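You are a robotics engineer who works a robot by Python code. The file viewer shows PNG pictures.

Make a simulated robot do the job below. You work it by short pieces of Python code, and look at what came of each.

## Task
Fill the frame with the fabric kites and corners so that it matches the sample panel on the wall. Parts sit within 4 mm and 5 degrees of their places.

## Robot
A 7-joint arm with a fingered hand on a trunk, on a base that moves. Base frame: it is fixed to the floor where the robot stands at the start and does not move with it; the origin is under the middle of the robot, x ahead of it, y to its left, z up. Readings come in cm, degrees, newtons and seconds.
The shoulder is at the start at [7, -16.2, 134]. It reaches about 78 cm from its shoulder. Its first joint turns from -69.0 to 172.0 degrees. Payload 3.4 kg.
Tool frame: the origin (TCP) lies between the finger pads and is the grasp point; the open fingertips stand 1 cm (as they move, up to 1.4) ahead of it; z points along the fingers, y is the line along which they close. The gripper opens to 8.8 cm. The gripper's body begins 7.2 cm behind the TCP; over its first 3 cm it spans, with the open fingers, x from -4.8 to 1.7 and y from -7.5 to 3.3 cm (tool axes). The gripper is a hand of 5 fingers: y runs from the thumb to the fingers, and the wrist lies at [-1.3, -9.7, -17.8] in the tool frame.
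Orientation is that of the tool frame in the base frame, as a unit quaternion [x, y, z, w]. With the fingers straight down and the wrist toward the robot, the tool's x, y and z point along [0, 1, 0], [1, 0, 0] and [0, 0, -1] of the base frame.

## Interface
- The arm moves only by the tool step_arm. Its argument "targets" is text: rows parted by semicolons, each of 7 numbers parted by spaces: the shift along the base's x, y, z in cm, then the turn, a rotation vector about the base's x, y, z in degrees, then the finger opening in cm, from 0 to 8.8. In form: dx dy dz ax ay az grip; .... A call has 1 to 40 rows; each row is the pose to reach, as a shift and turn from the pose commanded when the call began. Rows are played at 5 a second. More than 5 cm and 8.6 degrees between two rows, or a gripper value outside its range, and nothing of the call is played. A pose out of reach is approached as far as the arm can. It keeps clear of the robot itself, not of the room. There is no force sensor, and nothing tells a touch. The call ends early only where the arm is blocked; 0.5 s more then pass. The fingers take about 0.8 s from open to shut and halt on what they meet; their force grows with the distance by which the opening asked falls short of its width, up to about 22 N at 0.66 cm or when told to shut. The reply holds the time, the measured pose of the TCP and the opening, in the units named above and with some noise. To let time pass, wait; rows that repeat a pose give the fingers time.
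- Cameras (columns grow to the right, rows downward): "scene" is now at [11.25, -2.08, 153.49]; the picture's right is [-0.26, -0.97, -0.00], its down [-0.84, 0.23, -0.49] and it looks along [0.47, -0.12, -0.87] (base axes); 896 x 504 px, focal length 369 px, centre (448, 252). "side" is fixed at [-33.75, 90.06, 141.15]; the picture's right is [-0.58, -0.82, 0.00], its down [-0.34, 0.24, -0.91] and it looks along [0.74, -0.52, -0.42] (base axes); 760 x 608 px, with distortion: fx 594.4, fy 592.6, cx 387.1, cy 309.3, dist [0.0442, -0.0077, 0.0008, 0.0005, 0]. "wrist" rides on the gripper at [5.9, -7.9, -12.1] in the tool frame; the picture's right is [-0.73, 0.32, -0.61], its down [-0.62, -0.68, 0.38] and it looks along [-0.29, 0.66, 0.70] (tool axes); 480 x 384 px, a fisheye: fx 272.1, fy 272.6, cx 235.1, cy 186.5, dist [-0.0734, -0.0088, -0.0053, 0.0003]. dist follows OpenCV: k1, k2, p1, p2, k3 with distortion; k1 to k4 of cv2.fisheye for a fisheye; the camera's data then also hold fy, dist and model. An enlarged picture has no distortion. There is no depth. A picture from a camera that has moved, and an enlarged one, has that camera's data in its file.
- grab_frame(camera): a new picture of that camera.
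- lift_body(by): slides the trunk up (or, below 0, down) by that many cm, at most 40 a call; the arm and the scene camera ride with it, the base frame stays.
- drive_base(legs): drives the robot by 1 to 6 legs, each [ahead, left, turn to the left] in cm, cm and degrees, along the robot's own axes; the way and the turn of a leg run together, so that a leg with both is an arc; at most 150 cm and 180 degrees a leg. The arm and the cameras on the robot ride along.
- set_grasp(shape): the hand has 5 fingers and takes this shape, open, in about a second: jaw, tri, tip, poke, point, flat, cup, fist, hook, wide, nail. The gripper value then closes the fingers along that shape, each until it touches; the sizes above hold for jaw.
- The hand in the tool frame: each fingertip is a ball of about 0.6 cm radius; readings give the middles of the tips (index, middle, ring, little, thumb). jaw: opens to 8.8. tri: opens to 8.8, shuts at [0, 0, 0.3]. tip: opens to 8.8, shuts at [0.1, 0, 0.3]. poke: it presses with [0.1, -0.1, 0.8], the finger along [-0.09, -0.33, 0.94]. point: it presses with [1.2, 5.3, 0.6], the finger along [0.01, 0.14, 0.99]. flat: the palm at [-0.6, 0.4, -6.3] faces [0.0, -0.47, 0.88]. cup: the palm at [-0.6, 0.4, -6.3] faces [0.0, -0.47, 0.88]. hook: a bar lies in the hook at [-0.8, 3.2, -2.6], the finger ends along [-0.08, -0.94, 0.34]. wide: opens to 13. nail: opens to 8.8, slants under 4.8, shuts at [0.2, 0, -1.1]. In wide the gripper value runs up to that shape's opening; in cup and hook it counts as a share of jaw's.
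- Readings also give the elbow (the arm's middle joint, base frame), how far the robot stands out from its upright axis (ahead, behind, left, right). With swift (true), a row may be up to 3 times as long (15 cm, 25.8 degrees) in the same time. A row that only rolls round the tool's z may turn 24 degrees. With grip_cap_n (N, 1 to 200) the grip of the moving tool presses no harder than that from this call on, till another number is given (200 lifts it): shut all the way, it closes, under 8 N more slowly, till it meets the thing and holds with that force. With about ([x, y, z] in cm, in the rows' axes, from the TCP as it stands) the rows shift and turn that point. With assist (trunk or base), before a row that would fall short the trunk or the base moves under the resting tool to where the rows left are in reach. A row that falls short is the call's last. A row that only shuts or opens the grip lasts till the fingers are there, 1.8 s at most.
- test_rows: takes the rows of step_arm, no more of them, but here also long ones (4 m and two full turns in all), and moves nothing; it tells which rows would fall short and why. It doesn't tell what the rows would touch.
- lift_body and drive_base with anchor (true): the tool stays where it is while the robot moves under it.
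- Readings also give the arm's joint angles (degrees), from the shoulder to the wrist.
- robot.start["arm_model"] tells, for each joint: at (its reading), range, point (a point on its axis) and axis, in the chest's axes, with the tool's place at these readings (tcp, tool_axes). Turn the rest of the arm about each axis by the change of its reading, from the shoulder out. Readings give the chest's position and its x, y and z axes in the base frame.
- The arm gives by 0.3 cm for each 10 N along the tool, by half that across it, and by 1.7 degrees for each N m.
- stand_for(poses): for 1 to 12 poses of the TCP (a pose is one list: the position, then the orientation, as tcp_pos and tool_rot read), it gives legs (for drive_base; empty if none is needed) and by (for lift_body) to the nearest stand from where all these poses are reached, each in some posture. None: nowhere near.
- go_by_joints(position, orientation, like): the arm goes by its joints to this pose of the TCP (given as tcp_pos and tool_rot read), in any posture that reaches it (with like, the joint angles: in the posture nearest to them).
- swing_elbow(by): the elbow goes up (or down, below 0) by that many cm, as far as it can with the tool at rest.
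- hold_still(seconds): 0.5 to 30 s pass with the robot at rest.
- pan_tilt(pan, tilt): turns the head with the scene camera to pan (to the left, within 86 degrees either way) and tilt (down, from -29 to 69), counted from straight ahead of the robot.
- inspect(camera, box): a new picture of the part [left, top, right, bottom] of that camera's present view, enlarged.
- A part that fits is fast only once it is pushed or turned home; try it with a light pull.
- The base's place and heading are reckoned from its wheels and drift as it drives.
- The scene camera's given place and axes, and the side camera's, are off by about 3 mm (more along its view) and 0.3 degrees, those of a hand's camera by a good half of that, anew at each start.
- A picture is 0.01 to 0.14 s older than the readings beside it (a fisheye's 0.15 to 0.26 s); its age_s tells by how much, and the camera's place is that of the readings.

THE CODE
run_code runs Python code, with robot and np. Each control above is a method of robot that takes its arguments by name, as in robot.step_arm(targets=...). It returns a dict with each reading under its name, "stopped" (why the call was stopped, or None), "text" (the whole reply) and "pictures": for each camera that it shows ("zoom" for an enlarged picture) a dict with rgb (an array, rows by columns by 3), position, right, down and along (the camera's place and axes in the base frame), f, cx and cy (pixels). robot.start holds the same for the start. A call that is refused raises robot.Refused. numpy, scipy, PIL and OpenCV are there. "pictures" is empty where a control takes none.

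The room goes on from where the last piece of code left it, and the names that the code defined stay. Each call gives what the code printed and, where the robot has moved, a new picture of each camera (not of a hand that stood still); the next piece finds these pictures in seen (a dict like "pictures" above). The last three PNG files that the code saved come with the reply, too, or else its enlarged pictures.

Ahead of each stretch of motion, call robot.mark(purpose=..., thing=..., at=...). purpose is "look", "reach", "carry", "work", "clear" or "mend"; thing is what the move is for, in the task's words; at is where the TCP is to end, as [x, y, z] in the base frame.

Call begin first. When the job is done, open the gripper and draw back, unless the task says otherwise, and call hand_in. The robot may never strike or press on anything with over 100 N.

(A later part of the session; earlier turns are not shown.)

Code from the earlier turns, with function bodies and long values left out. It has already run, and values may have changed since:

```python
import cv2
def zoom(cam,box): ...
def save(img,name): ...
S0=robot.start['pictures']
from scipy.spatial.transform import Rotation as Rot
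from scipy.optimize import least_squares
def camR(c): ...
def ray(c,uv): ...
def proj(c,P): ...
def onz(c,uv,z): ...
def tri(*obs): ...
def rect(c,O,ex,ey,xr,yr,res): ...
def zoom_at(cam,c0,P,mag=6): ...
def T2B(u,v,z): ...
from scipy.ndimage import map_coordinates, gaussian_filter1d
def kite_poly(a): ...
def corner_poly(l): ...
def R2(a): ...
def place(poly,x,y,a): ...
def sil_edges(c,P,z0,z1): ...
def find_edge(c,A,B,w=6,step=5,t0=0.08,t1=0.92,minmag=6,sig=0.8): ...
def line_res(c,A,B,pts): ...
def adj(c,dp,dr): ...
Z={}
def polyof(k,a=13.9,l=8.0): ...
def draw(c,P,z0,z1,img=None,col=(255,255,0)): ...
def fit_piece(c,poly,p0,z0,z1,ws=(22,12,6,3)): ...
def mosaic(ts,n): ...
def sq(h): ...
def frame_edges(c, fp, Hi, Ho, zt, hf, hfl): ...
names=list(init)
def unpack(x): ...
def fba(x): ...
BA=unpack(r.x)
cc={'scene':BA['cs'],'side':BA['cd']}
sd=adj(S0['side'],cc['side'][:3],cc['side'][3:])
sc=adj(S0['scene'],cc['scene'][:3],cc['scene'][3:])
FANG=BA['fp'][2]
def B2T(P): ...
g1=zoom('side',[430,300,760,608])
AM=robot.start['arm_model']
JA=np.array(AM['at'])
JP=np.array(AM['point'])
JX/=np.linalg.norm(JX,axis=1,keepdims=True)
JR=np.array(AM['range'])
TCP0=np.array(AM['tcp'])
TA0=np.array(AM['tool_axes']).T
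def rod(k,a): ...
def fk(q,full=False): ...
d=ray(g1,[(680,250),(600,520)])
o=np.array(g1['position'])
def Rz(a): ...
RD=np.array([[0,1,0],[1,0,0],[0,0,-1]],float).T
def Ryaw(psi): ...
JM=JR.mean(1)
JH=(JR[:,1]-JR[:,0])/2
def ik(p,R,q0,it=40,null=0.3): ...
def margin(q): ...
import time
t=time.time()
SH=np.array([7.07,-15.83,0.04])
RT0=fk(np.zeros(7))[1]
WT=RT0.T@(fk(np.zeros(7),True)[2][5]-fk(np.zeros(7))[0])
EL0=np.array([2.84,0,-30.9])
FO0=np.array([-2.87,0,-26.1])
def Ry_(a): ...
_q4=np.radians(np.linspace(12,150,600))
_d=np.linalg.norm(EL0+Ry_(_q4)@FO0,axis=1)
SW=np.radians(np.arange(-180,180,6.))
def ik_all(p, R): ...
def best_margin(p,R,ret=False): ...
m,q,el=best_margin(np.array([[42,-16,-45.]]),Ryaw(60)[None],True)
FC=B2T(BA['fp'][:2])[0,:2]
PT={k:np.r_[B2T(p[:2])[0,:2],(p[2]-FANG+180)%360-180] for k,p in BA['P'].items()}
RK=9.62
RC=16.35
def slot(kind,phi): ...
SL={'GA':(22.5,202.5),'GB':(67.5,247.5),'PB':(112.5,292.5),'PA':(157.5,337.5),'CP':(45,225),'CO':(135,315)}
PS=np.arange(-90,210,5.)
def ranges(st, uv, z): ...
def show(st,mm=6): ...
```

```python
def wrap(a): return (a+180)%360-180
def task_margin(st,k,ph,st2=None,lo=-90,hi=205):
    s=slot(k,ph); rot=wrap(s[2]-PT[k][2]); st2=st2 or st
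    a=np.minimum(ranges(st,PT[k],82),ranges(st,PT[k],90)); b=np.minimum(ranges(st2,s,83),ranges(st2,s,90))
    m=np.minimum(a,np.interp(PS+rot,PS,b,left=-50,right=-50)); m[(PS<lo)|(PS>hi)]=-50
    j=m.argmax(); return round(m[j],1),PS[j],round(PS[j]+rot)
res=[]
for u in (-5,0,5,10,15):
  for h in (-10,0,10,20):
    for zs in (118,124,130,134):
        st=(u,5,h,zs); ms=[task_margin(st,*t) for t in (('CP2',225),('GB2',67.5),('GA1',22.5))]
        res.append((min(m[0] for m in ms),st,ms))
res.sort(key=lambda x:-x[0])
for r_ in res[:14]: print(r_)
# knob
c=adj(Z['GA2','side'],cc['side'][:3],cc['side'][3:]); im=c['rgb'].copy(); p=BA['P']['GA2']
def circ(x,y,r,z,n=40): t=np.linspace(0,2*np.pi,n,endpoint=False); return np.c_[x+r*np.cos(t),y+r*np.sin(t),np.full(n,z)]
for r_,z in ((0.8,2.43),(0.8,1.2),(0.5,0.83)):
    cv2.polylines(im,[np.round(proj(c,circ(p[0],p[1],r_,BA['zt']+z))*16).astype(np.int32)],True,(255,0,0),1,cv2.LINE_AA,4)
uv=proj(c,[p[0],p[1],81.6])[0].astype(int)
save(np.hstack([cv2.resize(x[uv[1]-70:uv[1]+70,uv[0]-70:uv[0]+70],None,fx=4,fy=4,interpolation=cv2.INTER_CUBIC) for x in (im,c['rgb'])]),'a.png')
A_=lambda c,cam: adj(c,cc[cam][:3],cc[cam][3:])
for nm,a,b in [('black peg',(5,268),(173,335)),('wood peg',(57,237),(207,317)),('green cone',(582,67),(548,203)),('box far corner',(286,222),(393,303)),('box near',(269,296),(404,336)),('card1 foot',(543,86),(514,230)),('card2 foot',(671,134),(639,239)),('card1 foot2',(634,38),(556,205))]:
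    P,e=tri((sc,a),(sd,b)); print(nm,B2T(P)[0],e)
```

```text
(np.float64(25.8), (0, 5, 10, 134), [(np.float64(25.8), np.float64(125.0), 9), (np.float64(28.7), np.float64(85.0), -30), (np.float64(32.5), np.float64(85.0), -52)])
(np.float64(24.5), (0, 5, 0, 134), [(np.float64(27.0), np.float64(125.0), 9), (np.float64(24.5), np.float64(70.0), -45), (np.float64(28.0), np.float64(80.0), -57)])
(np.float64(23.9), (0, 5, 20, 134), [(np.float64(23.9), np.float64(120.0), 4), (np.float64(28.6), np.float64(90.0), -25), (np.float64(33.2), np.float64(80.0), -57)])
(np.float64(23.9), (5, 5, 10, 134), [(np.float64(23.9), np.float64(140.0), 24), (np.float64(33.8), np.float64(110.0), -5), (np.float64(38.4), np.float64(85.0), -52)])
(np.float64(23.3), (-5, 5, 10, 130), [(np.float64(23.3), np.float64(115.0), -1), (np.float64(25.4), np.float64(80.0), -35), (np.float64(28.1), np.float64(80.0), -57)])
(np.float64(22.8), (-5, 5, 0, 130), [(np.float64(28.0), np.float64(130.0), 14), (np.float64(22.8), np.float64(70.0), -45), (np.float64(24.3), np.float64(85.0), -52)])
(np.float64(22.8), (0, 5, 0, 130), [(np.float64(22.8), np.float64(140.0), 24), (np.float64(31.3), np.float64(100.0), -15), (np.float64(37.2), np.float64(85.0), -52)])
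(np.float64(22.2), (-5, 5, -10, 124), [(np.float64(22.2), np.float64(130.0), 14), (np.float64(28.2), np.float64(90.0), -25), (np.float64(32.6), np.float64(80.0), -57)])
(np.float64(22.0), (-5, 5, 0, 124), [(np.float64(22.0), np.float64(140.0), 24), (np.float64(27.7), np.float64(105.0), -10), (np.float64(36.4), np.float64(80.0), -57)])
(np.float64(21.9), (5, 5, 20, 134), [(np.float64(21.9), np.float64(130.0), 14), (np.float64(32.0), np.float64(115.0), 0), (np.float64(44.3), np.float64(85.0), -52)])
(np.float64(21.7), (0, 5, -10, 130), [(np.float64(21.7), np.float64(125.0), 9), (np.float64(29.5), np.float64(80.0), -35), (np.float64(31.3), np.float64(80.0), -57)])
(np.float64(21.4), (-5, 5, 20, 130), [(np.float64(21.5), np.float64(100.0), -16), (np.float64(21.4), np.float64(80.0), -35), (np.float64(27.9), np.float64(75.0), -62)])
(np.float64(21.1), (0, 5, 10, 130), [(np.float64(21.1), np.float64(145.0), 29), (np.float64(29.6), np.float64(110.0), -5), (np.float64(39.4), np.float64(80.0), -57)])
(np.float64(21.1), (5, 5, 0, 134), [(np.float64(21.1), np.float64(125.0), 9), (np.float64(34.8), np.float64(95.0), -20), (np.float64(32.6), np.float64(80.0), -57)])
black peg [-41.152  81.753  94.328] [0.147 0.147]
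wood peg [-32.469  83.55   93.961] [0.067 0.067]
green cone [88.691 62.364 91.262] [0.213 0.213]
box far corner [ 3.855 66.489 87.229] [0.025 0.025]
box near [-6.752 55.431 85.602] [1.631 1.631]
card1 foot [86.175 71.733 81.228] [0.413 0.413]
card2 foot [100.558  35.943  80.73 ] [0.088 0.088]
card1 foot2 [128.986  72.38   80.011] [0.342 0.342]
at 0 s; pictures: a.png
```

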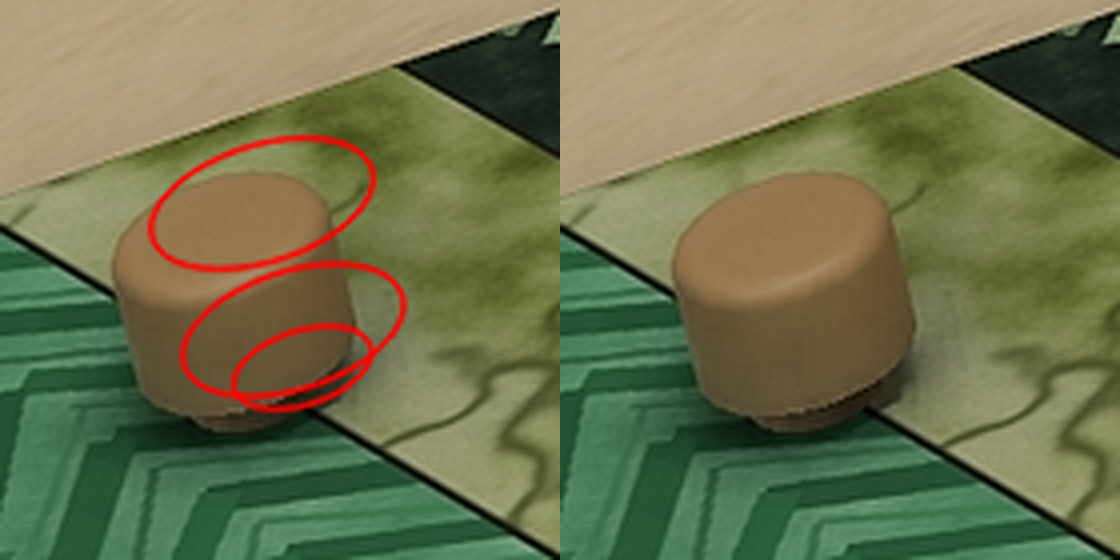

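```python
def knob_pts(r,zb,ztp,b=0.15):
    L=[circ(0,0,r,zb,60),circ(0,0,r,ztp-b,60)]
    for a in (30,60,90): L.append(circ(0,0,r-b+b*np.cos(np.radians(a)),ztp-b+b*np.sin(np.radians(a)),60))
    return np.vstack(L)
ND=np.c_[np.cos(np.linspace(0,2*np.pi,48,endpoint=False)),np.sin(np.linspace(0,2*np.pi,48,endpoint=False))]
def hull_edges(c,P3,w):
    uv=proj(c,P3); s_=uv@ND.T; base=uv[s_.argmax(0)]
    s=np.arange(-w-2,w+2.01,0.25); img=c['rgb'].astype(np.float32)
    tg=np.c_[-ND[:,1],ND[:,0]]
    pts=base[:,None,None,:]+s[None,:,None,None]*ND[:,None,None,:]+np.array([-1,0,1.])[None,None,:,None]*tg[:,None,None,:]
    prof=np.stack([map_coordinates(img[...,k],[pts[...,1],pts[...,0]],order=1,mode='nearest').mean(2) for k in range(3)],-1)
    g=np.linalg.norm(gaussian_filter1d(prof,3,axis=1,order=1),axis=2); g[:,:8]=0; g[:,-8:]=0
    return (base*ND).sum(1)+s[g.argmax(1)]
def hull_res(c,P3,h): return (proj(c,P3)@ND.T).max(0)-h
for grp,x in ((['GA2','PB1','GA1','GB2','PA1','PB2','GB1'],[-0.35,0,0.8,1.2,2.43]),(['CP1','CP2','CO1','CO2'],[0,0,0.8,1.2,2.43])):
    x=np.array(x,float); items=[(k,A_(Z[k,cam],cam)) for k in grp for cam in ('scene','side') if (k,cam) in Z]
    def KP(k,x):
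        p=BA['P'][k]; o=p[:2]+R2(p[2])@x[:2]; return knob_pts(*x[2:])+[o[0],o[1],BA['zt']]
    for w in (8,5,3,2):
        H=[hull_edges(c,KP(k,x),w) for k,c in items]
        r=least_squares(lambda x:np.concatenate([hull_res(c,KP(k,x),h) for (k,c),h in zip(items,H)]),x,loss='cauchy',f_scale=max(.6,w/5)); x=r.x
    print(grp,x,np.median(abs(r.fun)))
    ims=[]
    for k,c in items[:8]:
        uv=proj(c,KP(k,x)); hl=cv2.convexHull((uv*4+1.5).astype(np.float32)); m=uv.mean(0).astype(int)
        im=cv2.resize(c['rgb'],None,fx=4,fy=4,interpolation=cv2.INTER_CUBIC); cv2.polylines(im,[np.round(hl).astype(np.int32)],True,(255,0,0),1)
        ims.append(im[m[1]*4-180:m[1]*4+180,m[0]*4-180:m[0]*4+180])
    save(mosaic(ims,4),'k%d.png'%len(grp))
print(kite_poly(14.0),corner_poly(8.06))
```

```text
['GA2', 'PB1', 'GA1', 'GB2', 'PA1', 'PB2', 'GB1'] [-0.397 -0.006  0.789  1.262  2.451] 0.27562440051717374
['CP1', 'CP2', 'CO1', 'CO2'] [0.133 0.009 0.792 1.26  2.439] 0.3865061928123339
[[ 9.363  0.   ]
 [-3.572  5.358]
 [-5.791  0.   ]
 [-3.572 -5.358]] [[ 3.8    0.   ]
 [-1.9    5.699]
 [-1.9   -5.699]]
at 0 s; pictures: k7.png, k4.png
```

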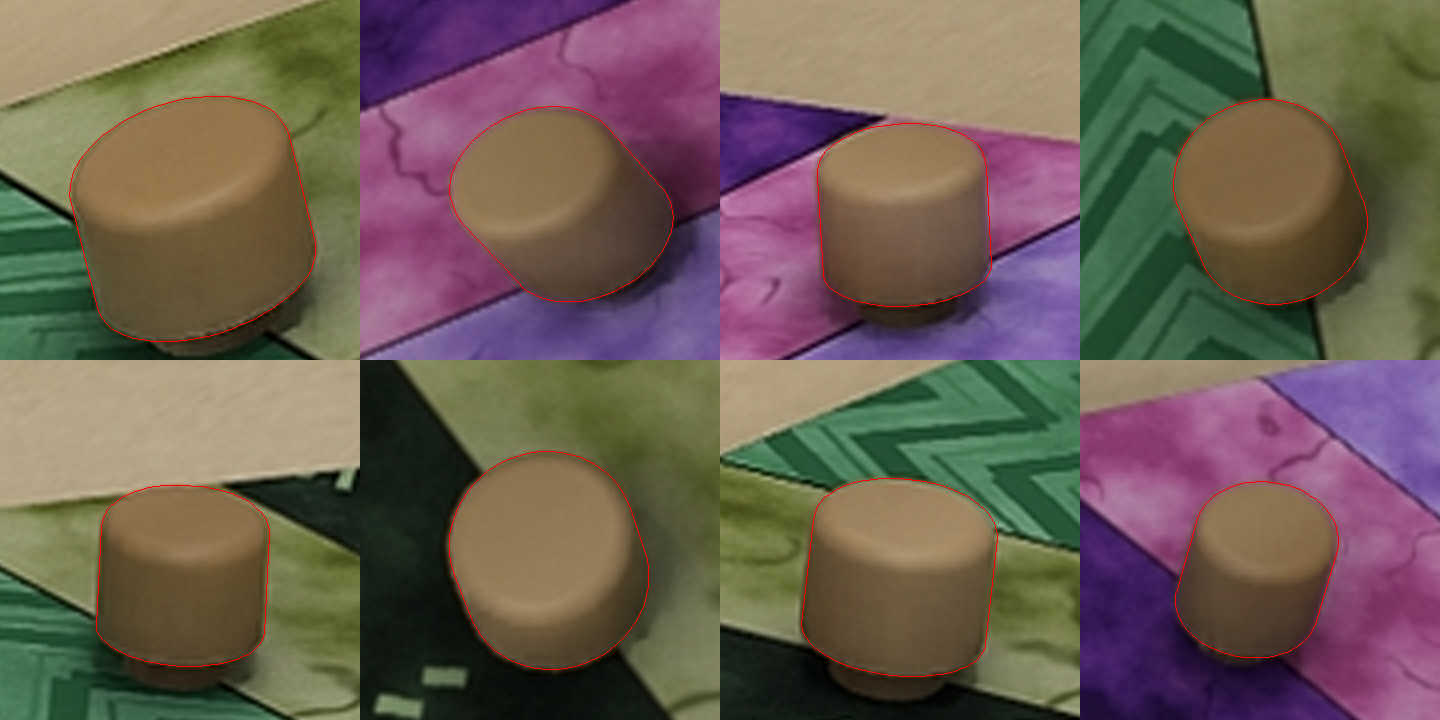

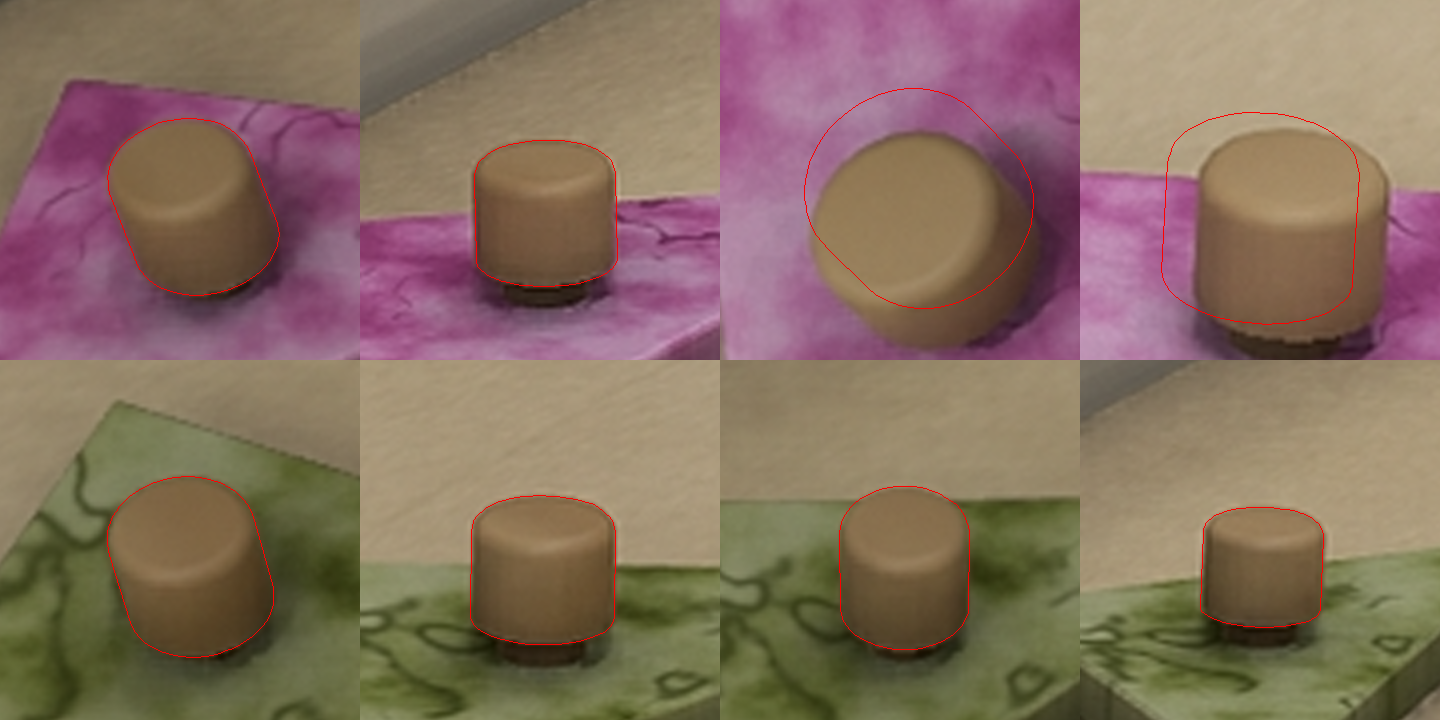

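```python
KN={}; ims=[]
for k in names:
    items=[A_(Z[k,cam],cam) for cam in ('scene','side') if (k,cam) in Z]; p=BA['P'][k]
    x=np.array([0.13,0]) if k[0]=='C' else np.array([-0.4,0.])
    if k=='CP2': x=np.array([0.2,-0.35])
    def KP(x): o=p[:2]+R2(p[2])@x; return knob_pts(0.79,1.26,2.45)+[o[0],o[1],BA['zt']]
    for w in (8,5,3,2):
        H=[hull_edges(c,KP(x),w) for c in items]
        r=least_squares(lambda x:np.concatenate([hull_res(c,KP(x),h) for c,h in zip(items,H)]),x,loss='cauchy',f_scale=max(.6,w/5)); x=r.x
    KN[k]=x; print(k,x,round(np.median(abs(r.fun)),2))
for k in ('CP2','CP1'):
  for cam in ('scene','side'):
    c=A_(Z[k,cam],cam); im=draw(c,place(polyof(k,14,8.06),*BA['P'][k]),BA['zt'],BA['zt']+.83); m=proj(c,[*BA['P'][k][:2],81])[0].astype(int)
    ims.append(im[max(m[1]-230,0):m[1]+230,max(m[0]-230,0):m[0]+230])
save(mosaic(ims,4),'a.png')
```

```text
GA2 [-0.388  0.002] 0.13
PB1 [-0.383 -0.004] 0.24
GB1 [-0.436 -0.002] 0.27
CP1 [0.14  0.022] 0.25
CO1 [ 0.135 -0.006] 0.23
CO2 [0.105 0.03 ] 0.22
PA1 [-0.402 -0.005] 0.25
PB2 [-0.29  -0.125] 0.21
PA2 [-0.398  0.002] 0.26
GA1 [-0.39   0.003] 0.25
GB2 [-0.407 -0.004] 0.27
CP2 [ 0.126 -0.371] 0.25
at 0 s; pictures: a.png
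```

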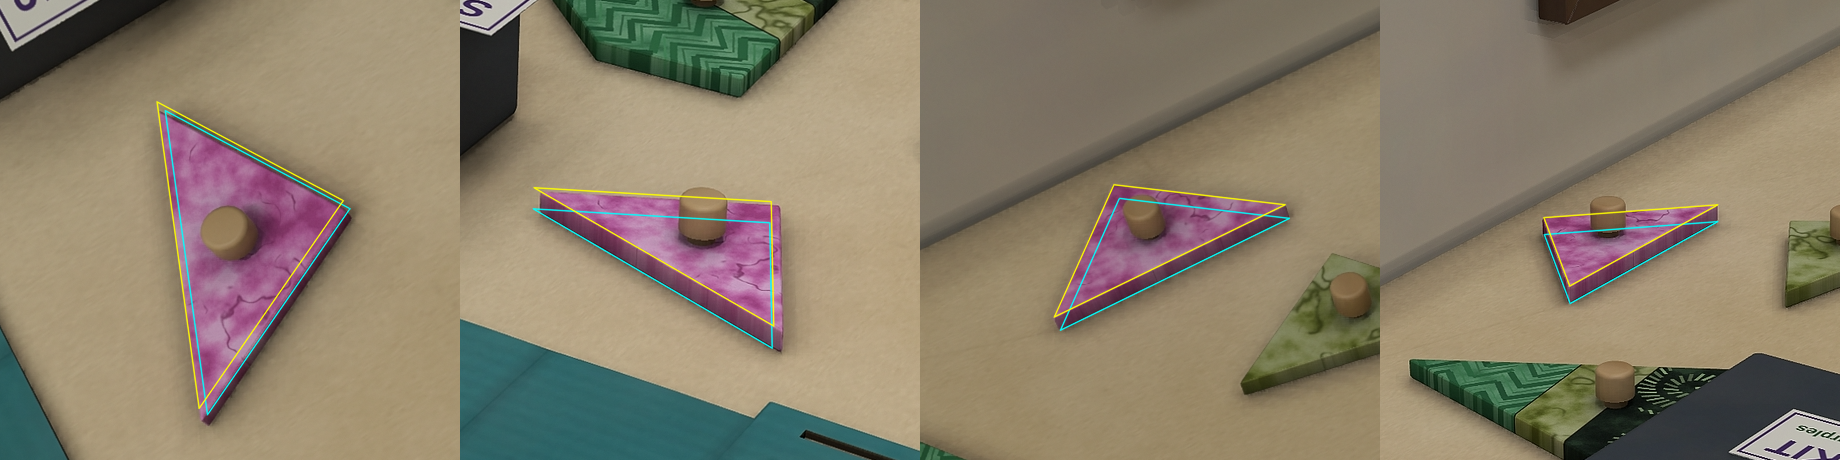

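```python
KOFF={'K':np.array([-0.395,0.]),'C':np.array([0.135,0.])}
def koff(k): return KOFF['C' if k[0]=='C' else 'K']
PP={k:BA['P'][k].copy() for k in names}
for k in names: PP[k][:2]+=R2(PP[k][2])@(KN[k]-koff(k))
OB=[]
for (k,cam),c in Z.items():
    P=place(polyof(k,14,8.06),*PP[k]); ca=A_(c,cam)
    for i,top in sil_edges(ca,P,0,0):
        z=BA['zt']+BA['t']*top
        OB.append((k,cam,c,i,top,find_edge(ca,[*P[i],z],[*P[(i+1)%len(P)],z],w=3)))
x1=np.r_[BA['cs'],BA['cd'],BA['zt'],BA['a'],BA['l'],BA['t'],BA['fp'],BA['Hi'],BA['Ho'],BA['hf'],BA['hfl'],np.concatenate([PP[k] for k in names])]
r=least_squares(fba,x1,loss='soft_l1',f_scale=0.4,max_nfev=15); BA=unpack(r.x); print(np.median(abs(r.fun)))
for k,v in BA.items(): print(k,v)
cc={'scene':BA['cs'],'side':BA['cd']}
FANG=BA['fp'][2]; th=np.radians(FANG+90); eu=np.array([np.sin(th),-np.cos(th),0]); ev=np.array([np.cos(th),np.sin(th),0])
FC=B2T(BA['fp'][:2])[0,:2]; PT={k:np.r_[B2T(p[:2])[0,:2],wrap(p[2]-FANG)] for k,p in BA['P'].items()}
def leg_to(cur,goal):
    # cur, goal: x,y,heading in base frame
    t=np.radians(wrap(goal[2]-cur[2])); d=R2(-cur[2])@(np.array(goal[:2])-cur[:2])
    V=np.eye(2) if abs(t)<1e-4 else np.array([[np.sin(t),-(1-np.cos(t))],[1-np.cos(t),np.sin(t)]])/t
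    a=np.linalg.solve(V,d); return [round(float(a[0]),2),round(float(a[1]),2),round(float(np.degrees(t)),2)]
stA=(0,4.5,10,134); gA=np.r_[T2B(*stA[:2],0)[:2],FANG+90+stA[2]]
print(gA,leg_to(np.array(robot.start['robot x, y, heading']),gA))
c=dict(S0['scene']); Rr=Rz(gA[2]); c['position']=Rr@c['position']+[gA[0],gA[1],0]
for a in ('right','down','along'): c[a]=Rr@c[a]
print(proj(c,np.c_[place(sq(16),*BA['fp']),np.full(4,81)]),proj(c,[np.r_[BA['P'][k][:2],81] for k in ('GB2','GA1','CP2')]))
def qsol(st,uv,z,psi):
    u,v,h,zs=st; d=R2(-(90+h))@(np.array(uv[:2])-[u,v])
    return best_margin(np.array([[d[0],d[1],z-zs]]),Ryaw(psi-h)[None],True)
for psi in (80,90,100,110):
    print(psi,[ (m[0].round(),q[0].round()) for m,q,e in (qsol(stA,PT['GB2'],92,psi),qsol(stA,PT['GB2'],82,psi),qsol(stA,slot('GB',67.5),83,psi-114.7))])
q1=qsol(stA,PT['GB2'],94,90)[1][0]
for s in np.linspace(0,1,11):
    p,R,ps,ax=fk(JA+(q1-JA)*s,True); print(p.round(1),R[:,2].round(2),ps[3].round(),ps[5].round())
```

```text
0.07416147184488653
cs [-0.001 -0.004 -0.031  0.197 -0.138 -0.068]
cd [ 0.001  0.004  0.031  0.147 -0.158  0.296]
zt 79.97165367441934
a 14.005545432640313
l 8.072535881949468
t 0.8384337542859033
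fp [ 59.344 -23.06  -68.731]
Hi 14.36403121033973
Ho 16.159617909901122
hf 1.6372318876769554
hfl 0.7627614898106496
P {'GA2': array([ 51.614,  82.137, -68.472]), 'PB1': array([73.199, 35.297, 15.076]), 'GB1': array([74.97 , 19.991, 27.556]), 'CP1': array([89.666, 10.111, 20.658]), 'CO1': array([82.621,  1.963,  7.712]), 'CO2': array([102.152, -26.666,  30.203]), 'PA1': array([ 77.147, -46.614, -67.   ]), 'PB2': array([ 64.431, -52.881, -84.912]), 'PA2': array([ 95.786, -72.547, -59.443]), 'GA1': array([ 55.292,   5.863, -88.908]), 'GB2': array([ 39.619,   1.248, -66.519]), 'CP2': array([ 41.997,  18.372, -87.241])}
[ 4.193  1.632 31.269] [4.37, 0.55, 31.47]
[[738.659 340.743]
 [676.095 209.163]
 [544.729 219.054]
 [580.039 355.141]] [[504.424 329.104]
 [498.766 257.627]
 [427.105 296.443]]
80 [(np.float64(26.0), array([  57.,   73., -109.,  118.,   69.,  -17.,  -25.])), (np.float64(46.0), array([ 31.,  61., -90.,  98.,  87., -14., -52.])), (np.float64(28.0), array([  52.,   58., -117.,   48.,   29.,  -13.,  113.]))]
90 [(np.float64(28.0), array([  58.,   71., -108.,  116.,   90.,  -23.,  -52.])), (np.float64(49.0), array([ 33.,  60., -90.,  95., 101., -21., -74.])), (np.float64(25.0), array([  51.,   58., -117.,   45.,    5.,   -4.,  129.]))]
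100 [(np.float64(31.0), array([  58.,   70., -106.,  113.,  100.,  -29.,  -68.])), (np.float64(52.0), array([ 35.,  58., -90.,  92., 107., -29., -86.])), (np.float64(19.0), array([  51.,   56., -124.,   39., -119.,   -8., -110.]))]
110 [(np.float64(34.0), array([  59.,   67., -105.,  110.,  105.,  -37.,  -79.])), (np.float64(47.0), array([  44.,   56., -100.,   89.,  114.,  -32.,  -97.])), (np.float64(10.0), array([  51.,   52., -136.,   30., -124.,  -21., -101.]))]
[ 27.  -43.6 -26.3] [-0. -0. -1.] [ -1. -44.  11.] [ 17. -45.  -8.]
[ 29.1 -38.8 -27. ] [ 0.08  0.42 -0.91] [  0. -45.   8.] [ 18. -44. -11.]
[ 32.  -35.4 -26.7] [ 0.25  0.7  -0.67] [  2. -46.   6.] [ 19. -43. -13.]
[ 35.  -33.5 -26.4] [ 0.48  0.79 -0.38] [  3. -46.   4.] [ 21. -42. -15.]
[ 37.6 -32.9 -26.9] [ 0.71  0.68 -0.16] [  4. -47.   2.] [ 22. -40. -16.]
[ 39.3 -32.8 -28.7] [ 0.89  0.44 -0.08] [  6. -47.   0.] [ 23. -38. -18.]
[ 39.9 -32.3 -31.6] [ 0.97  0.16 -0.18] [  8. -47.  -1.] [ 25. -37. -19.]
[ 39.  -30.7 -35.1] [ 0.91 -0.06 -0.41] [ 10. -47.  -3.] [ 26. -35. -20.]
[ 36.8 -27.8 -38.2] [ 0.71 -0.16 -0.69] [ 12. -46.  -4.] [ 27. -33. -21.]
[ 33.6 -23.7 -40. ] [ 0.38 -0.13 -0.91] [ 14. -46.  -5.] [ 28. -31. -22.]
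[ 30.  -18.8 -40. ] [-0. -0. -1.] [ 17. -45.  -6.] [ 30. -29. -22.]
at 0 s; pictures: none, as the robot has not moved
```

```python
LAST={}
def keep(r):
    global LAST
    LAST=r
    if r.get('stopped'): print('STOPPED:',r['stopped'])
    return r
def brief(r=None):
    r=r or LAST
    for k in ('t','tcp_pos','tool_rot','grip_width','fingertips','joint angles','elbow','robot x, y, heading','chest position','stands out'):
        if k in r: print(k,r[k],end=' | ')
    print()
def knob_xy(k,p): return p[:2]+R2(p[2])@koff(k)
kb=knob_xy('GB2',BA['P']['GB2'])
robot.mark(purpose='reach',thing='green kite with the black end',at=[float(kb[0]),float(kb[1]),82.3])
r=keep(robot.set_grasp(shape='tri')); print(r['text'])
r=keep(robot.drive_base(legs=[leg_to(np.array(r['robot x, y, heading']),gA)])); print(r['text'])
```

```text
t: 0.9
tcp_pos: [26.81, -44.1, 107.55]
tool_rot: [0.706, 0.708, 0.002, -0.001]
grip_width: 8.62
shape: tri
fingertips: [[0.74, 4.94, 0.15], [-0.72, 4.96, 0.29], [-2.03, -0.53, -4.17], [-3.13, -0.82, -4.69], [0.01, -5.0, 0.1]]
joint angles: [37.5, 120.2, -83.6, 124.6, -124.6, 7.2, -141.9]
elbow: [-0.85, -44.2, 144.69]
trunk travel left (down, up): [-82.7, 11.3]
robot x, y, heading: [0.18, -0.05, -0.2]
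stands out: [33.2, 26.1, 26.1, 51.9]
chest position: [-0.09, -0.36, 134.01]
chest axes: [[1.0, 0.0, 0.0005], [0.0, 1.0, 0.0025], [-0.0005, -0.0025, 1.0]]
head pan, tilt: [-15.0, 60.9]
t: 3.2
tcp_pos: [50.25, -21.04, 107.51]
tool_rot: [0.481, 0.877, 0.0, -0.002]
grip_width: 8.62
shape: tri
fingertips: [[0.74, 4.94, 0.15], [-0.72, 4.96, 0.29], [-2.05, -0.64, -4.63], [-3.16, -0.69, -5.15], [0.01, -5.0, 0.1]]
joint angles: [37.3, 120.2, -83.6, 124.5, -124.6, 7.1, -142.0]
elbow: [27.23, -36.04, 144.9]
trunk travel left (down, up): [-82.7, 11.3]
robot x, y, heading: [3.98, 2.01, 32.5]
stands out: [33.2, 26.1, 26.1, 51.9]
chest position: [4.14, 1.47, 133.98]
chest axes: [[0.8439, 0.5364, 0.0002], [-0.5364, 0.8439, 0.0025], [0.0011, -0.0022, 1.0]]
head pan, tilt: [-15.0, 60.9]
at 3 s; pictures: scene, wrist, side
```

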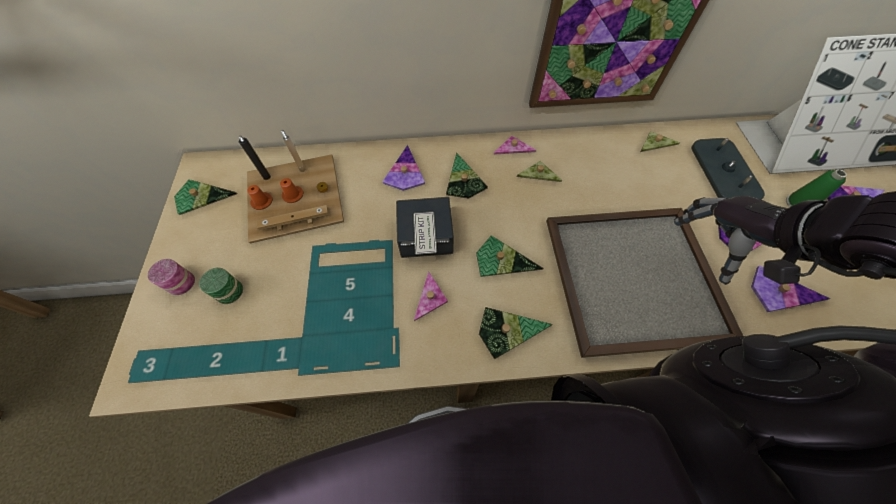

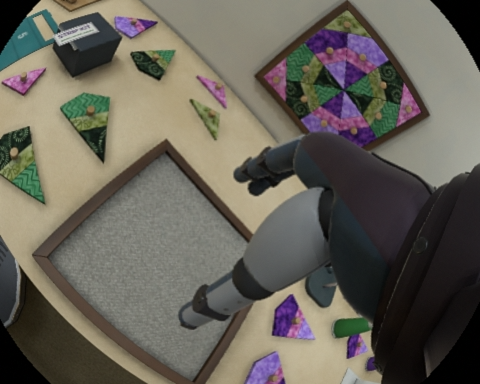

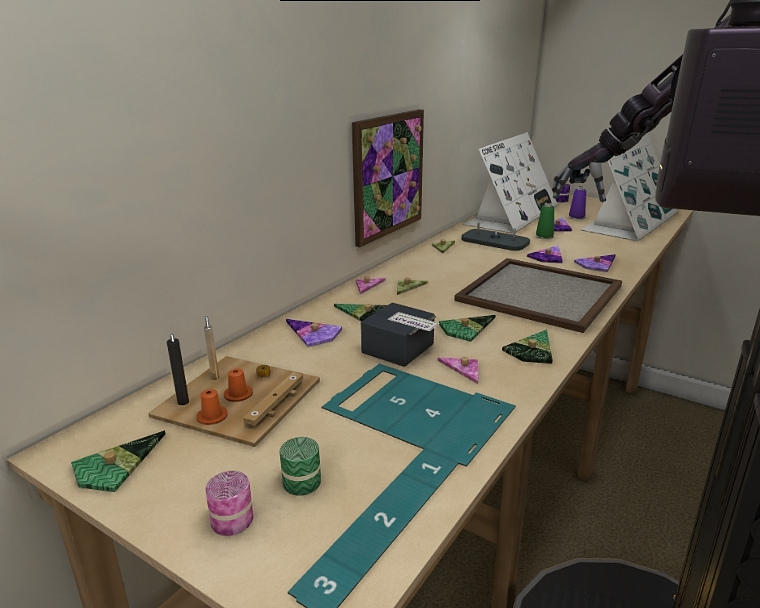

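```python
ZT=BA['zt']; TK=BA['t']; KA=BA['a']; CL=BA['l']; HI=BA['Hi']; HO=BA['Ho']; HF=BA['hf']; HFL=BA['hfl']
WP={k:np.r_[BA['P'][k],ZT] for k in names}     # world poses x,y,ang,zbottom
FP=BA['fp'].copy()
def poly(k): return polyof(k,KA,CL)
def piece_edges(c,k,p):
    P=place(poly(k),*p[:3]); return [[np.r_[P[i],p[3]+TK*top],np.r_[P[(i+1)%len(P)],p[3]+TK*top]] for i,top in sil_edges(c,P,0,0)]
def world_edges(c,ks,frame=True):
    E=[]
    for k in ks: E+=piece_edges(c,k,WP[k])
    if frame: E+=frame_edges(c,FP,HI,HO,ZT,HF,HFL)
    return E
def clipseg(c,A,B):
    o=np.array(c['position']); a=np.array(c['along']); da,db=(A-o)@a,(B-o)@a; m=3.0
    if da<m and db<m: return None
    if da<m: A=A+(B-A)*(m-da)/(db-da)
    elif db<m: B=B+(A-B)*(m-db)/(da-db)
    return A,B
def localize(pics,ks,x0=np.zeros(6),ws=(20,12,6,4,3),frame=True,prior=(1.0,1.0),mask=None,verbose=True):
    x=np.array(x0,float)
    for w in ws:
        obs=[]
        for j,c in enumerate(pics):
            ca=adj(c,x[:3],x[3:])
            for A,B in world_edges(ca,ks,frame):
                s=clipseg(ca,A,B)
                if s is None: continue
                pts=find_edge(ca,*s,w=w,step=8,t0=0.06,t1=0.94,minmag=4)
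                if mask is not None and len(pts): pts=pts[mask(c,pts)]
                if len(pts)>2: obs.append((j,*s,pts))
        def f(y):
            cs=[adj(c,y[:3],y[3:]) for c in pics]
            return np.concatenate([line_res(cs[j],A,B,pts) for j,A,B,pts in obs]+[(y[:3]-x0[:3])/prior[0]*.5,(y[3:]-x0[3:])/prior[1]*.5])
        if w>=12: x=least_squares(f,x,loss='soft_l1',f_scale=w/6,max_nfev=20).x
        r=least_squares(f,x,loss='cauchy',f_scale=max(.5,w/6),max_nfev=25); x=r.x
    if verbose: print('loc',x,'med',round(np.median(abs(r.fun)),3),'n',len(r.fun),'inl',round((abs(r.fun)<0.8).mean(),2))
    return x
def overlay(c,E,col=(255,255,0),img=None):
    img=c['rgb'].copy() if img is None else img
    for A,B in E:
        s=clipseg(c,np.array(A),np.array(B))
        if s is None: continue
        uv=proj(c,np.linspace(s[0],s[1],12))
        cv2.polylines(img,[np.round(np.clip(uv,-5000,5000)*16).astype(np.int32)],False,col,1,cv2.LINE_AA,4)
    return img
# mount error of the head camera, in its own axes
Rm0=camR(S0['scene']); MS=np.r_[Rm0.T@BA['cs'][:3],Rm0.T@BA['cs'][3:]]
c0=seen['scene']; x0=np.r_[camR(c0)@MS[:3],camR(c0)@MS[3:]]
ks=[k for k in names if k not in ('PA1','PA2','PB2')]
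xs=localize([c0],ks,x0,ws=(6,4,3,2))
ca=adj(c0,xs[:3],xs[3:])
pics=[zoom_at('scene',ca,P,4) for P in (T2B(35,47,81),T2B(8,45,81),T2B(12,80,81),T2B(-55,78,81),T2B(55,70,81))]
xs=localize(pics,ks,xs,ws=(8,4,3)); print('expected from mount alone',x0)
cw=seen['wrist']; print({a:b for a,b in cw.items() if a!='rgb'})
wz=[robot.inspect(camera='wrist',box=b)['pictures']['zoom'] for b in ([0,0,240,192],[10,130,250,322])]
for c in wz: print({a:(b if a!='rgb' else b.shape) for a,b in c.items()})
save(mosaic([overlay(c,world_edges(c,names)) for c in wz],2),'a.png')
save(mosaic([overlay(adj(c,xs[:3],xs[3:]),world_edges(c,names)) for c in pics[:2]],2),'b.png')
```

```text
loc [ 0.125 -0.182 -0.125  0.205 -0.023 -0.939] med 0.12 n 260 inl 0.97
loc [ 0.169 -0.179 -0.033  0.246  0.003 -0.9  ] med 0.123 n 1203 inl 0.97
expected from mount alone [ 0.001 -0.004 -0.031  0.24  -0.011 -0.068]
{'position': array([ 40.52, -20.49, 119.62]), 'right': array([ 0.665, -0.44 ,  0.604]), 'down': array([-0.24 , -0.891, -0.385]), 'along': array([ 0.707,  0.111, -0.698]), 'f': 272.1, 'cx': 235.1, 'cy': 186.5, 'fy': 272.6, 'dist': array([-0.073, -0.009, -0.005,  0.   ]), 'model': 'fisheye', 'age_s': 0.204}
{'position': array([ 40.52, -20.49, 119.62]), 'right': array([ 0.665, -0.44 ,  0.604]), 'down': array([-0.24 , -0.891, -0.385]), 'along': array([ 0.707,  0.111, -0.698]), 'f': 220.5, 'cx': 472.8, 'cy': 472.8, 'age_s': 0.204, 'rgb': (480, 480, 3)}
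{'position': array([ 40.52, -20.49, 119.62]), 'right': array([ 0.665, -0.44 ,  0.604]), 'down': array([-0.24 , -0.891, -0.385]), 'along': array([ 0.707,  0.111, -0.698]), 'f': 289.3, 'cx': 462.0, 'cy': 146.9, 'age_s': 0.204, 'rgb': (480, 480, 3)}
at 3 s; pictures: a.png, b.png
```

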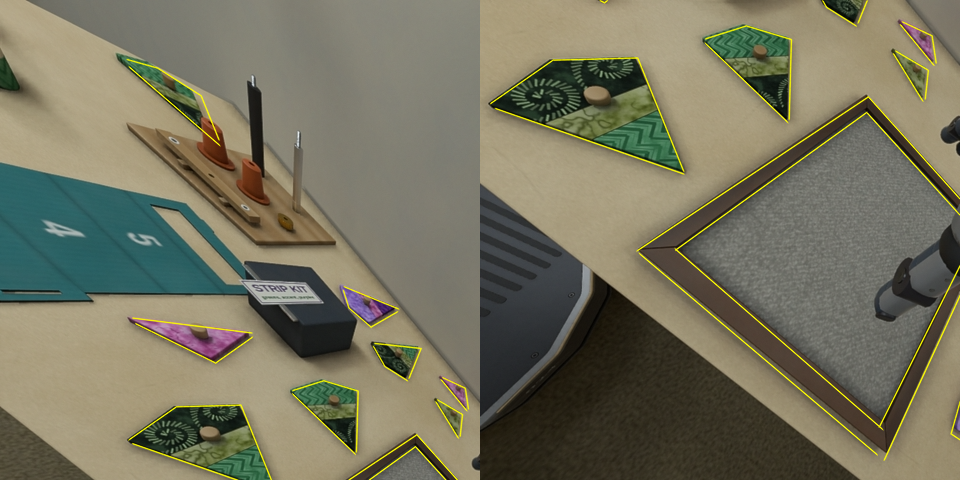

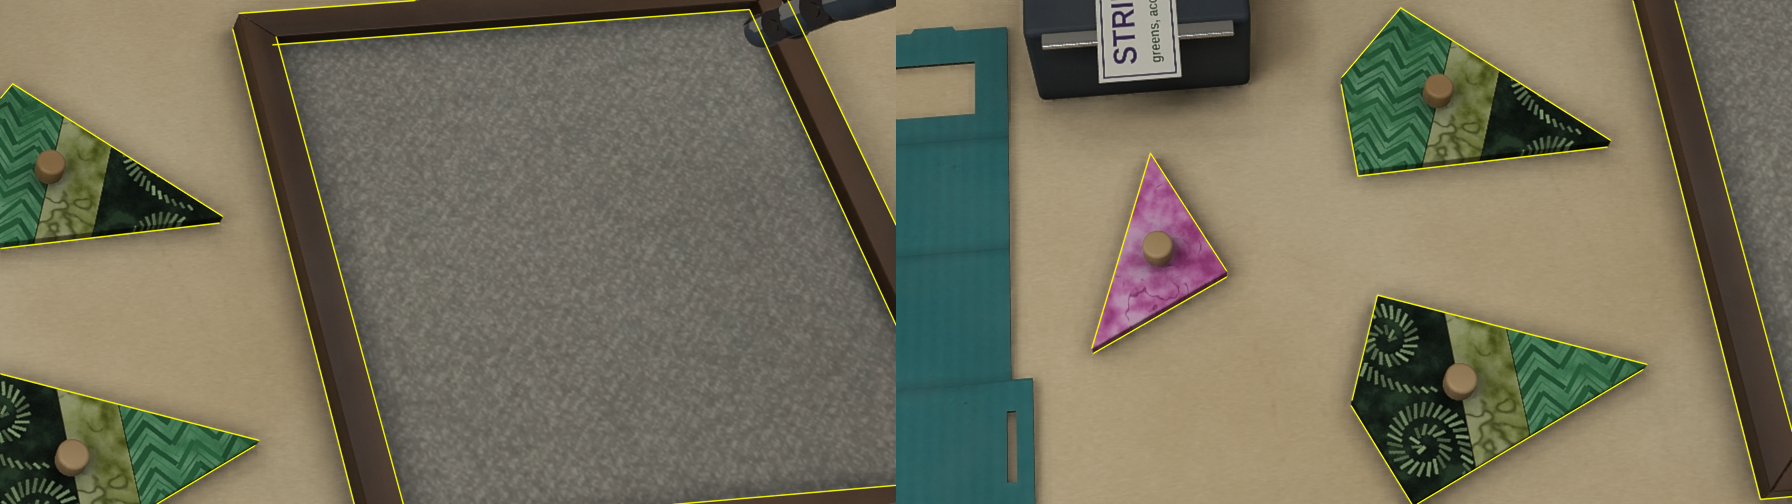

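```python
def set_map(c0,xs):
    global RWB,tWB
    x0=np.r_[camR(c0)@MS[:3],camR(c0)@MS[3:]]
    RWB=Rz(xs[5]-x0[5]); o=np.array(c0['position']); d=xs[:3]-x0[:3]; d[2]=0
    tWB=o+d-RWB@o
    print('map yaw',round(xs[5]-x0[5],3),'t',tWB,'left over',xs[2]-x0[2],xs[3:5]-x0[3:5])
set_map(c0,xs)
def b2w(p): return RWB@np.array(p,float)+tWB
def w2b(p): return RWB.T@(np.array(p,float)-tWB)
def camW(c,mount=None):
    c2=dict(c); R=RWB@camR(c); p=b2w(c['position'])
    if mount is not None: p=p+R@mount[:3]; R=R@Rot.from_rotvec(np.radians(mount[3:])).as_matrix()
    c2['position']=p; c2['right'],c2['down'],c2['along']=R.T; return c2
def wzoom(box): return robot.inspect(camera='wrist',box=[int(b) for b in box])['pictures']['zoom']
wz=[camW(wzoom(b)) for b in ([0,80,130,210],[100,110,230,240],[20,200,150,330],[100,260,220,380],[100,0,240,140],[240,280,344,384])]
xw=localize(wz,names,ws=(10,6,4,3))
Rw_=camR(wz[0]); Rt=RWB@Rot.from_quat(LAST['tool_rot']).as_matrix()
print('wrist residual in cam axes',Rw_.T@xw[:3],Rw_.T@xw[3:],'tool axes',Rt.T@xw[:3],Rt.T@xw[3:])
save(mosaic([overlay(adj(c,xw[:3],xw[3:]),world_edges(c,names)) for c in wz],3),'a.png')
def stand_now():
    p=b2w(LAST['chest position']); ax=RWB@np.array(LAST['chest axes'][0]); t=B2T(p)[0]
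    return (t[0],t[1],wrap(np.degrees(np.arctan2(ax[1],ax[0]))-FANG-90),t[2])
print(stand_now())
st=stand_now()
for psi in (70,80,90,100):
    print(psi,[ (m[0].round(),q[0].round()) for m,q,e in (qsol(st,PT['GB2'],92,psi),qsol(st,PT['GB2'],82,psi),qsol(st,slot('GB',67.5),83,psi-114.7))])
```

```text
map yaw -0.832 t [0.082 0.037 0.   ] left over -0.0017123089110595846 [0.005 0.014]
loc [-0.04   0.352 -0.028  0.075 -0.146  0.074] med 0.201 n 1053 inl 0.78
wrist residual in cam axes [-0.201 -0.291  0.027] [ 0.16   0.082 -0.013] tool axes [0.32  0.151 0.029] [-0.164 -0.013 -0.075]
(np.float64(0.19066245653667577), np.float64(4.479200205103267), np.float64(10.340008707853968), np.float64(133.98))
70 [(np.float64(22.0), array([  56.,   74., -110.,  122.,   37.,  -17.,   13.])), (np.float64(43.0), array([  38.,   61., -102.,  101.,   22.,   -7.,   22.])), (np.float64(30.0), array([  53.,   57., -117.,   50.,   37.,  -21.,  114.]))]
80 [(np.float64(25.0), array([  57.,   73., -109.,  119.,   68.,  -17.,  -24.])), (np.float64(46.0), array([ 31.,  61., -90.,  98.,  86., -14., -51.])), (np.float64(29.0), array([  52.,   58., -118.,   49.,   27.,  -13.,  115.]))]
90 [(np.float64(28.0), array([  58.,   71., -108.,  116.,   89.,  -22.,  -51.])), (np.float64(49.0), array([ 33.,  60., -90.,  95., 101., -21., -73.])), (np.float64(26.0), array([  51.,   59., -117.,   46.,    3.,   -5.,  131.]))]
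100 [(np.float64(31.0), array([  58.,   70., -106.,  113.,  100.,  -29.,  -68.])), (np.float64(52.0), array([ 35.,  58., -90.,  92., 106., -29., -85.])), (np.float64(21.0), array([  51.,   57., -124.,   41., -114.,   -8., -114.]))]
at 3 s; pictures: a.png
```

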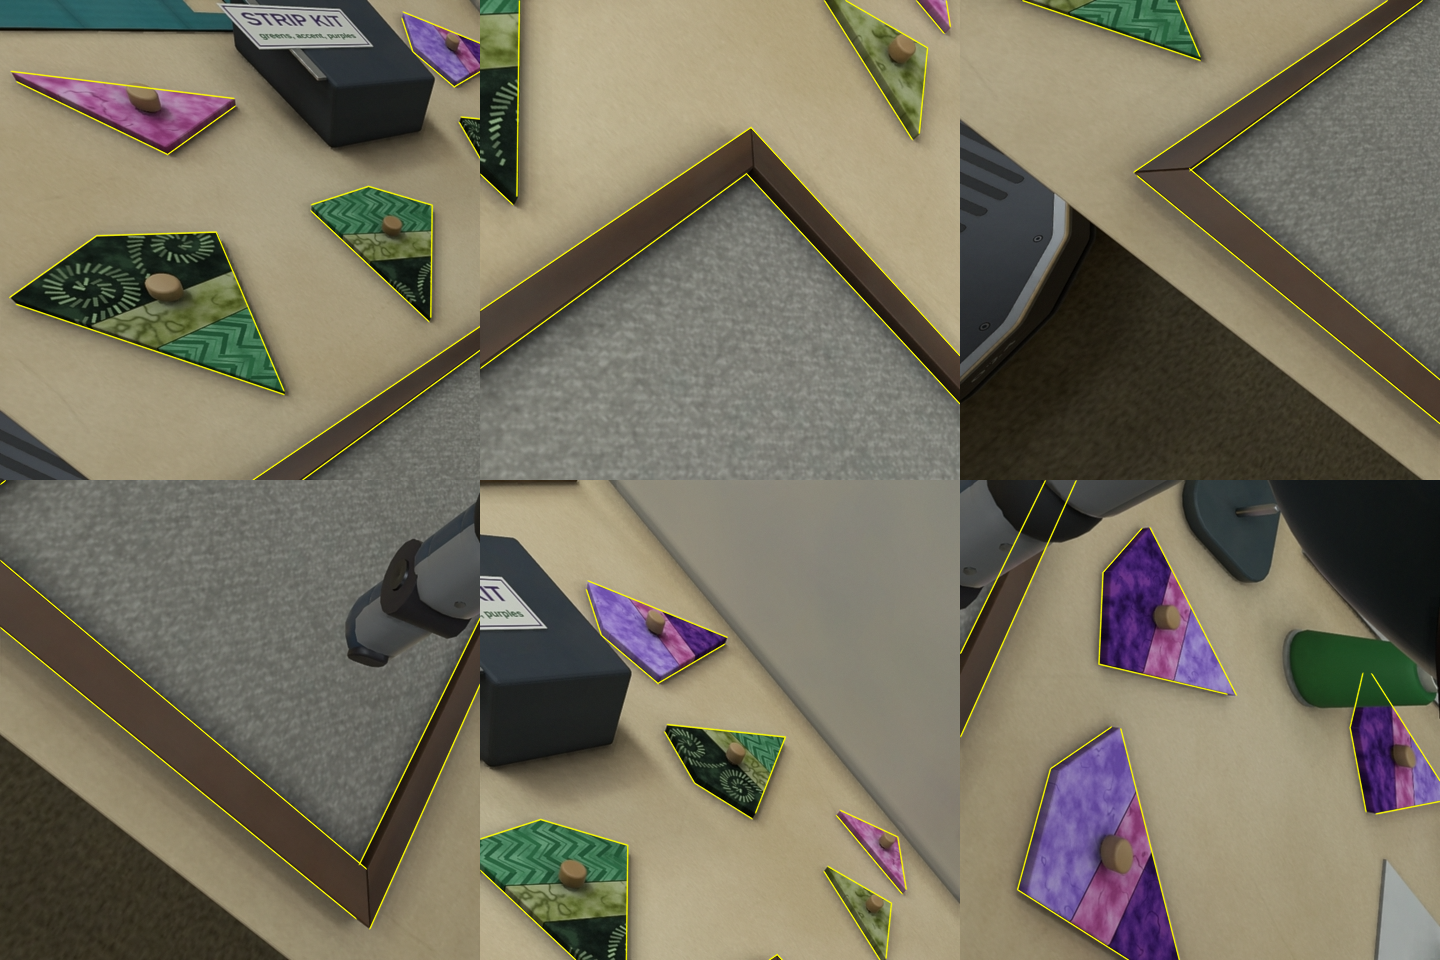

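```python
def RW(psi): return Ryaw(FANG+90+psi)        # tool orientation in the world for a table yaw psi
def quatB(Rw): return [float(x) for x in Rot.from_matrix(RWB.T@Rw).as_quat()]
kb=knob_xy('GB2',WP['GB2'])
pB=w2b([kb[0],kb[1]-0.15,90.0])
q=qsol(st,B2T(kb)[0],90,82)[1][0]; print(q)
r=keep(robot.go_by_joints(position=[float(x) for x in pB],orientation=quatB(RW(82)),like=[float(x) for x in q])); brief()
CMD=[pB.copy(),RWB.T@RW(82)]; print(pB,quatB(RW(82)))
```

```text
[  52.509   69.879 -106.62   114.669   71.883  -16.558  -29.946]
t 8.0 | tcp_pos [39.47, 1.89, 89.94] | tool_rot [-0.122, 0.993, -0.001, 0.002] | grip_width 8.62 | fingertips [[0.74, 4.94, 0.15], [-0.72, 4.96, 0.29], [-2.05, -0.64, -4.63], [-3.16, -0.69, -5.15], [0.01, -5.0, 0.1]] | joint angles [48.7, 70.1, -102.1, 114.7, 70.8, -17.9, -29.8] | elbow [41.7, -27.04, 124.81] | robot x, y, heading [3.99, 2.01, 32.5] | chest position [4.1, 1.44, 134.05] | stands out [35.6, 26.1, 26.1, 51.3] | 
[39.355  1.994 90.   ] [-0.12274291091402002, 0.9924385007749109, 0.0, 0.0]
at 8 s; pictures: scene, wrist, side
```

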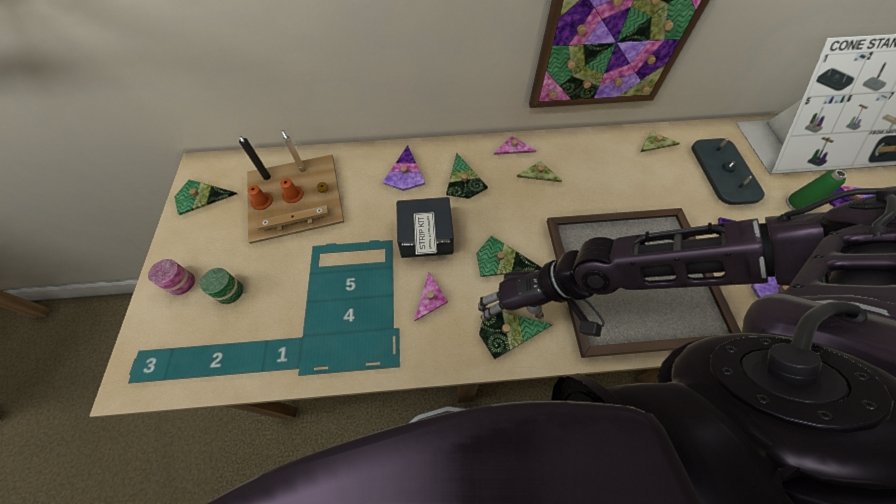

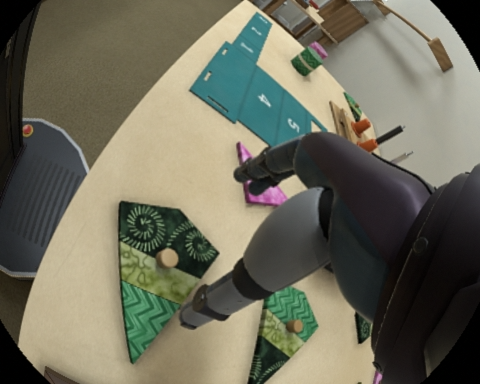

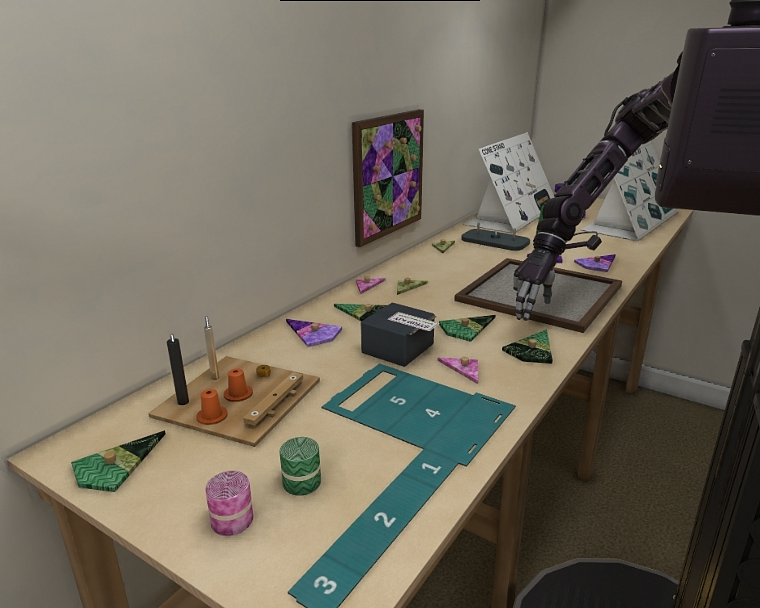

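```python
def toolW(r=None):
    r=r or LAST; return b2w(r['tcp_pos']),RWB@Rot.from_quat(r['tool_rot']).as_matrix()
def tipsW(r=None):
    r=r or LAST; p,R=toolW(r); return p+np.array(r['fingertips'])@R.T
wz=[camW(wzoom(b)) for b in ([100,180,230,310],[100,270,214,384],[220,270,334,384],[200,120,300,220])]
xw=localize(wz,['GB2','GA1','CP2'],ws=(14,8,4,3),frame=False)
Rw_=camR(wz[0]); p,Rt=toolW()
print('wrist residual in cam axes',Rw_.T@xw[:3],Rw_.T@xw[3:],'tool axes',Rt.T@xw[:3],Rt.T@xw[3:])
def balls(c,T,img=None):
    img=c['rgb'].copy() if img is None else img
    for t in T:
        d=t-np.array(c['position']); L=np.linalg.norm(d); d/=L; a=np.cross(d,[0,0,1.]); a/=np.linalg.norm(a); b=np.cross(d,a); s=np.linspace(0,2*np.pi,30)
        uv=proj(c,t+0.6*(np.cos(s)[:,None]*a+np.sin(s)[:,None]*b)); cv2.polylines(img,[np.round(np.clip(uv,-5000,5000)*16).astype(np.int32)],True,(255,60,60),1,cv2.LINE_AA,4)
    return img
save(mosaic([overlay(adj(c,xw[:3],xw[3:]),world_edges(c,names)) for c in wz],2),'a.png')
def sideW(P,mag=6): return A_(zoom_at('side',sd,P,mag),'side')
def sceneW(P,mag=6):
    c0=camW(robot.grab_frame(camera='scene')['pictures']['scene'],MS); return camW(zoom_at('scene',c0,P,mag),MS)
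T=tipsW()[[0,1,4]]
c1=sideW(p-[0,0,2]); c2=sceneW(p-[0,0,2])
save(mosaic([overlay(c,world_edges(c,names),img=balls(c,T)) for c in (c1,c2)],2),'b.png')
wf=[camW(wzoom(b)) for b in ([215,135,295,215],[150,275,230,355])]
save(mosaic([balls(c,T) for c in wf],2),'c.png')
```

```text
loc [ 0.016  0.415  0.002  0.053 -0.066 -0.045] med 0.198 n 382 inl 0.85
wrist residual in cam axes [ 0.21  -0.204  0.294] [-0.026  0.092 -0.008] tool axes [-0.11   0.4   -0.002] [-0.036 -0.076  0.046]
at 8 s; pictures: a.png, b.png, c.png
```

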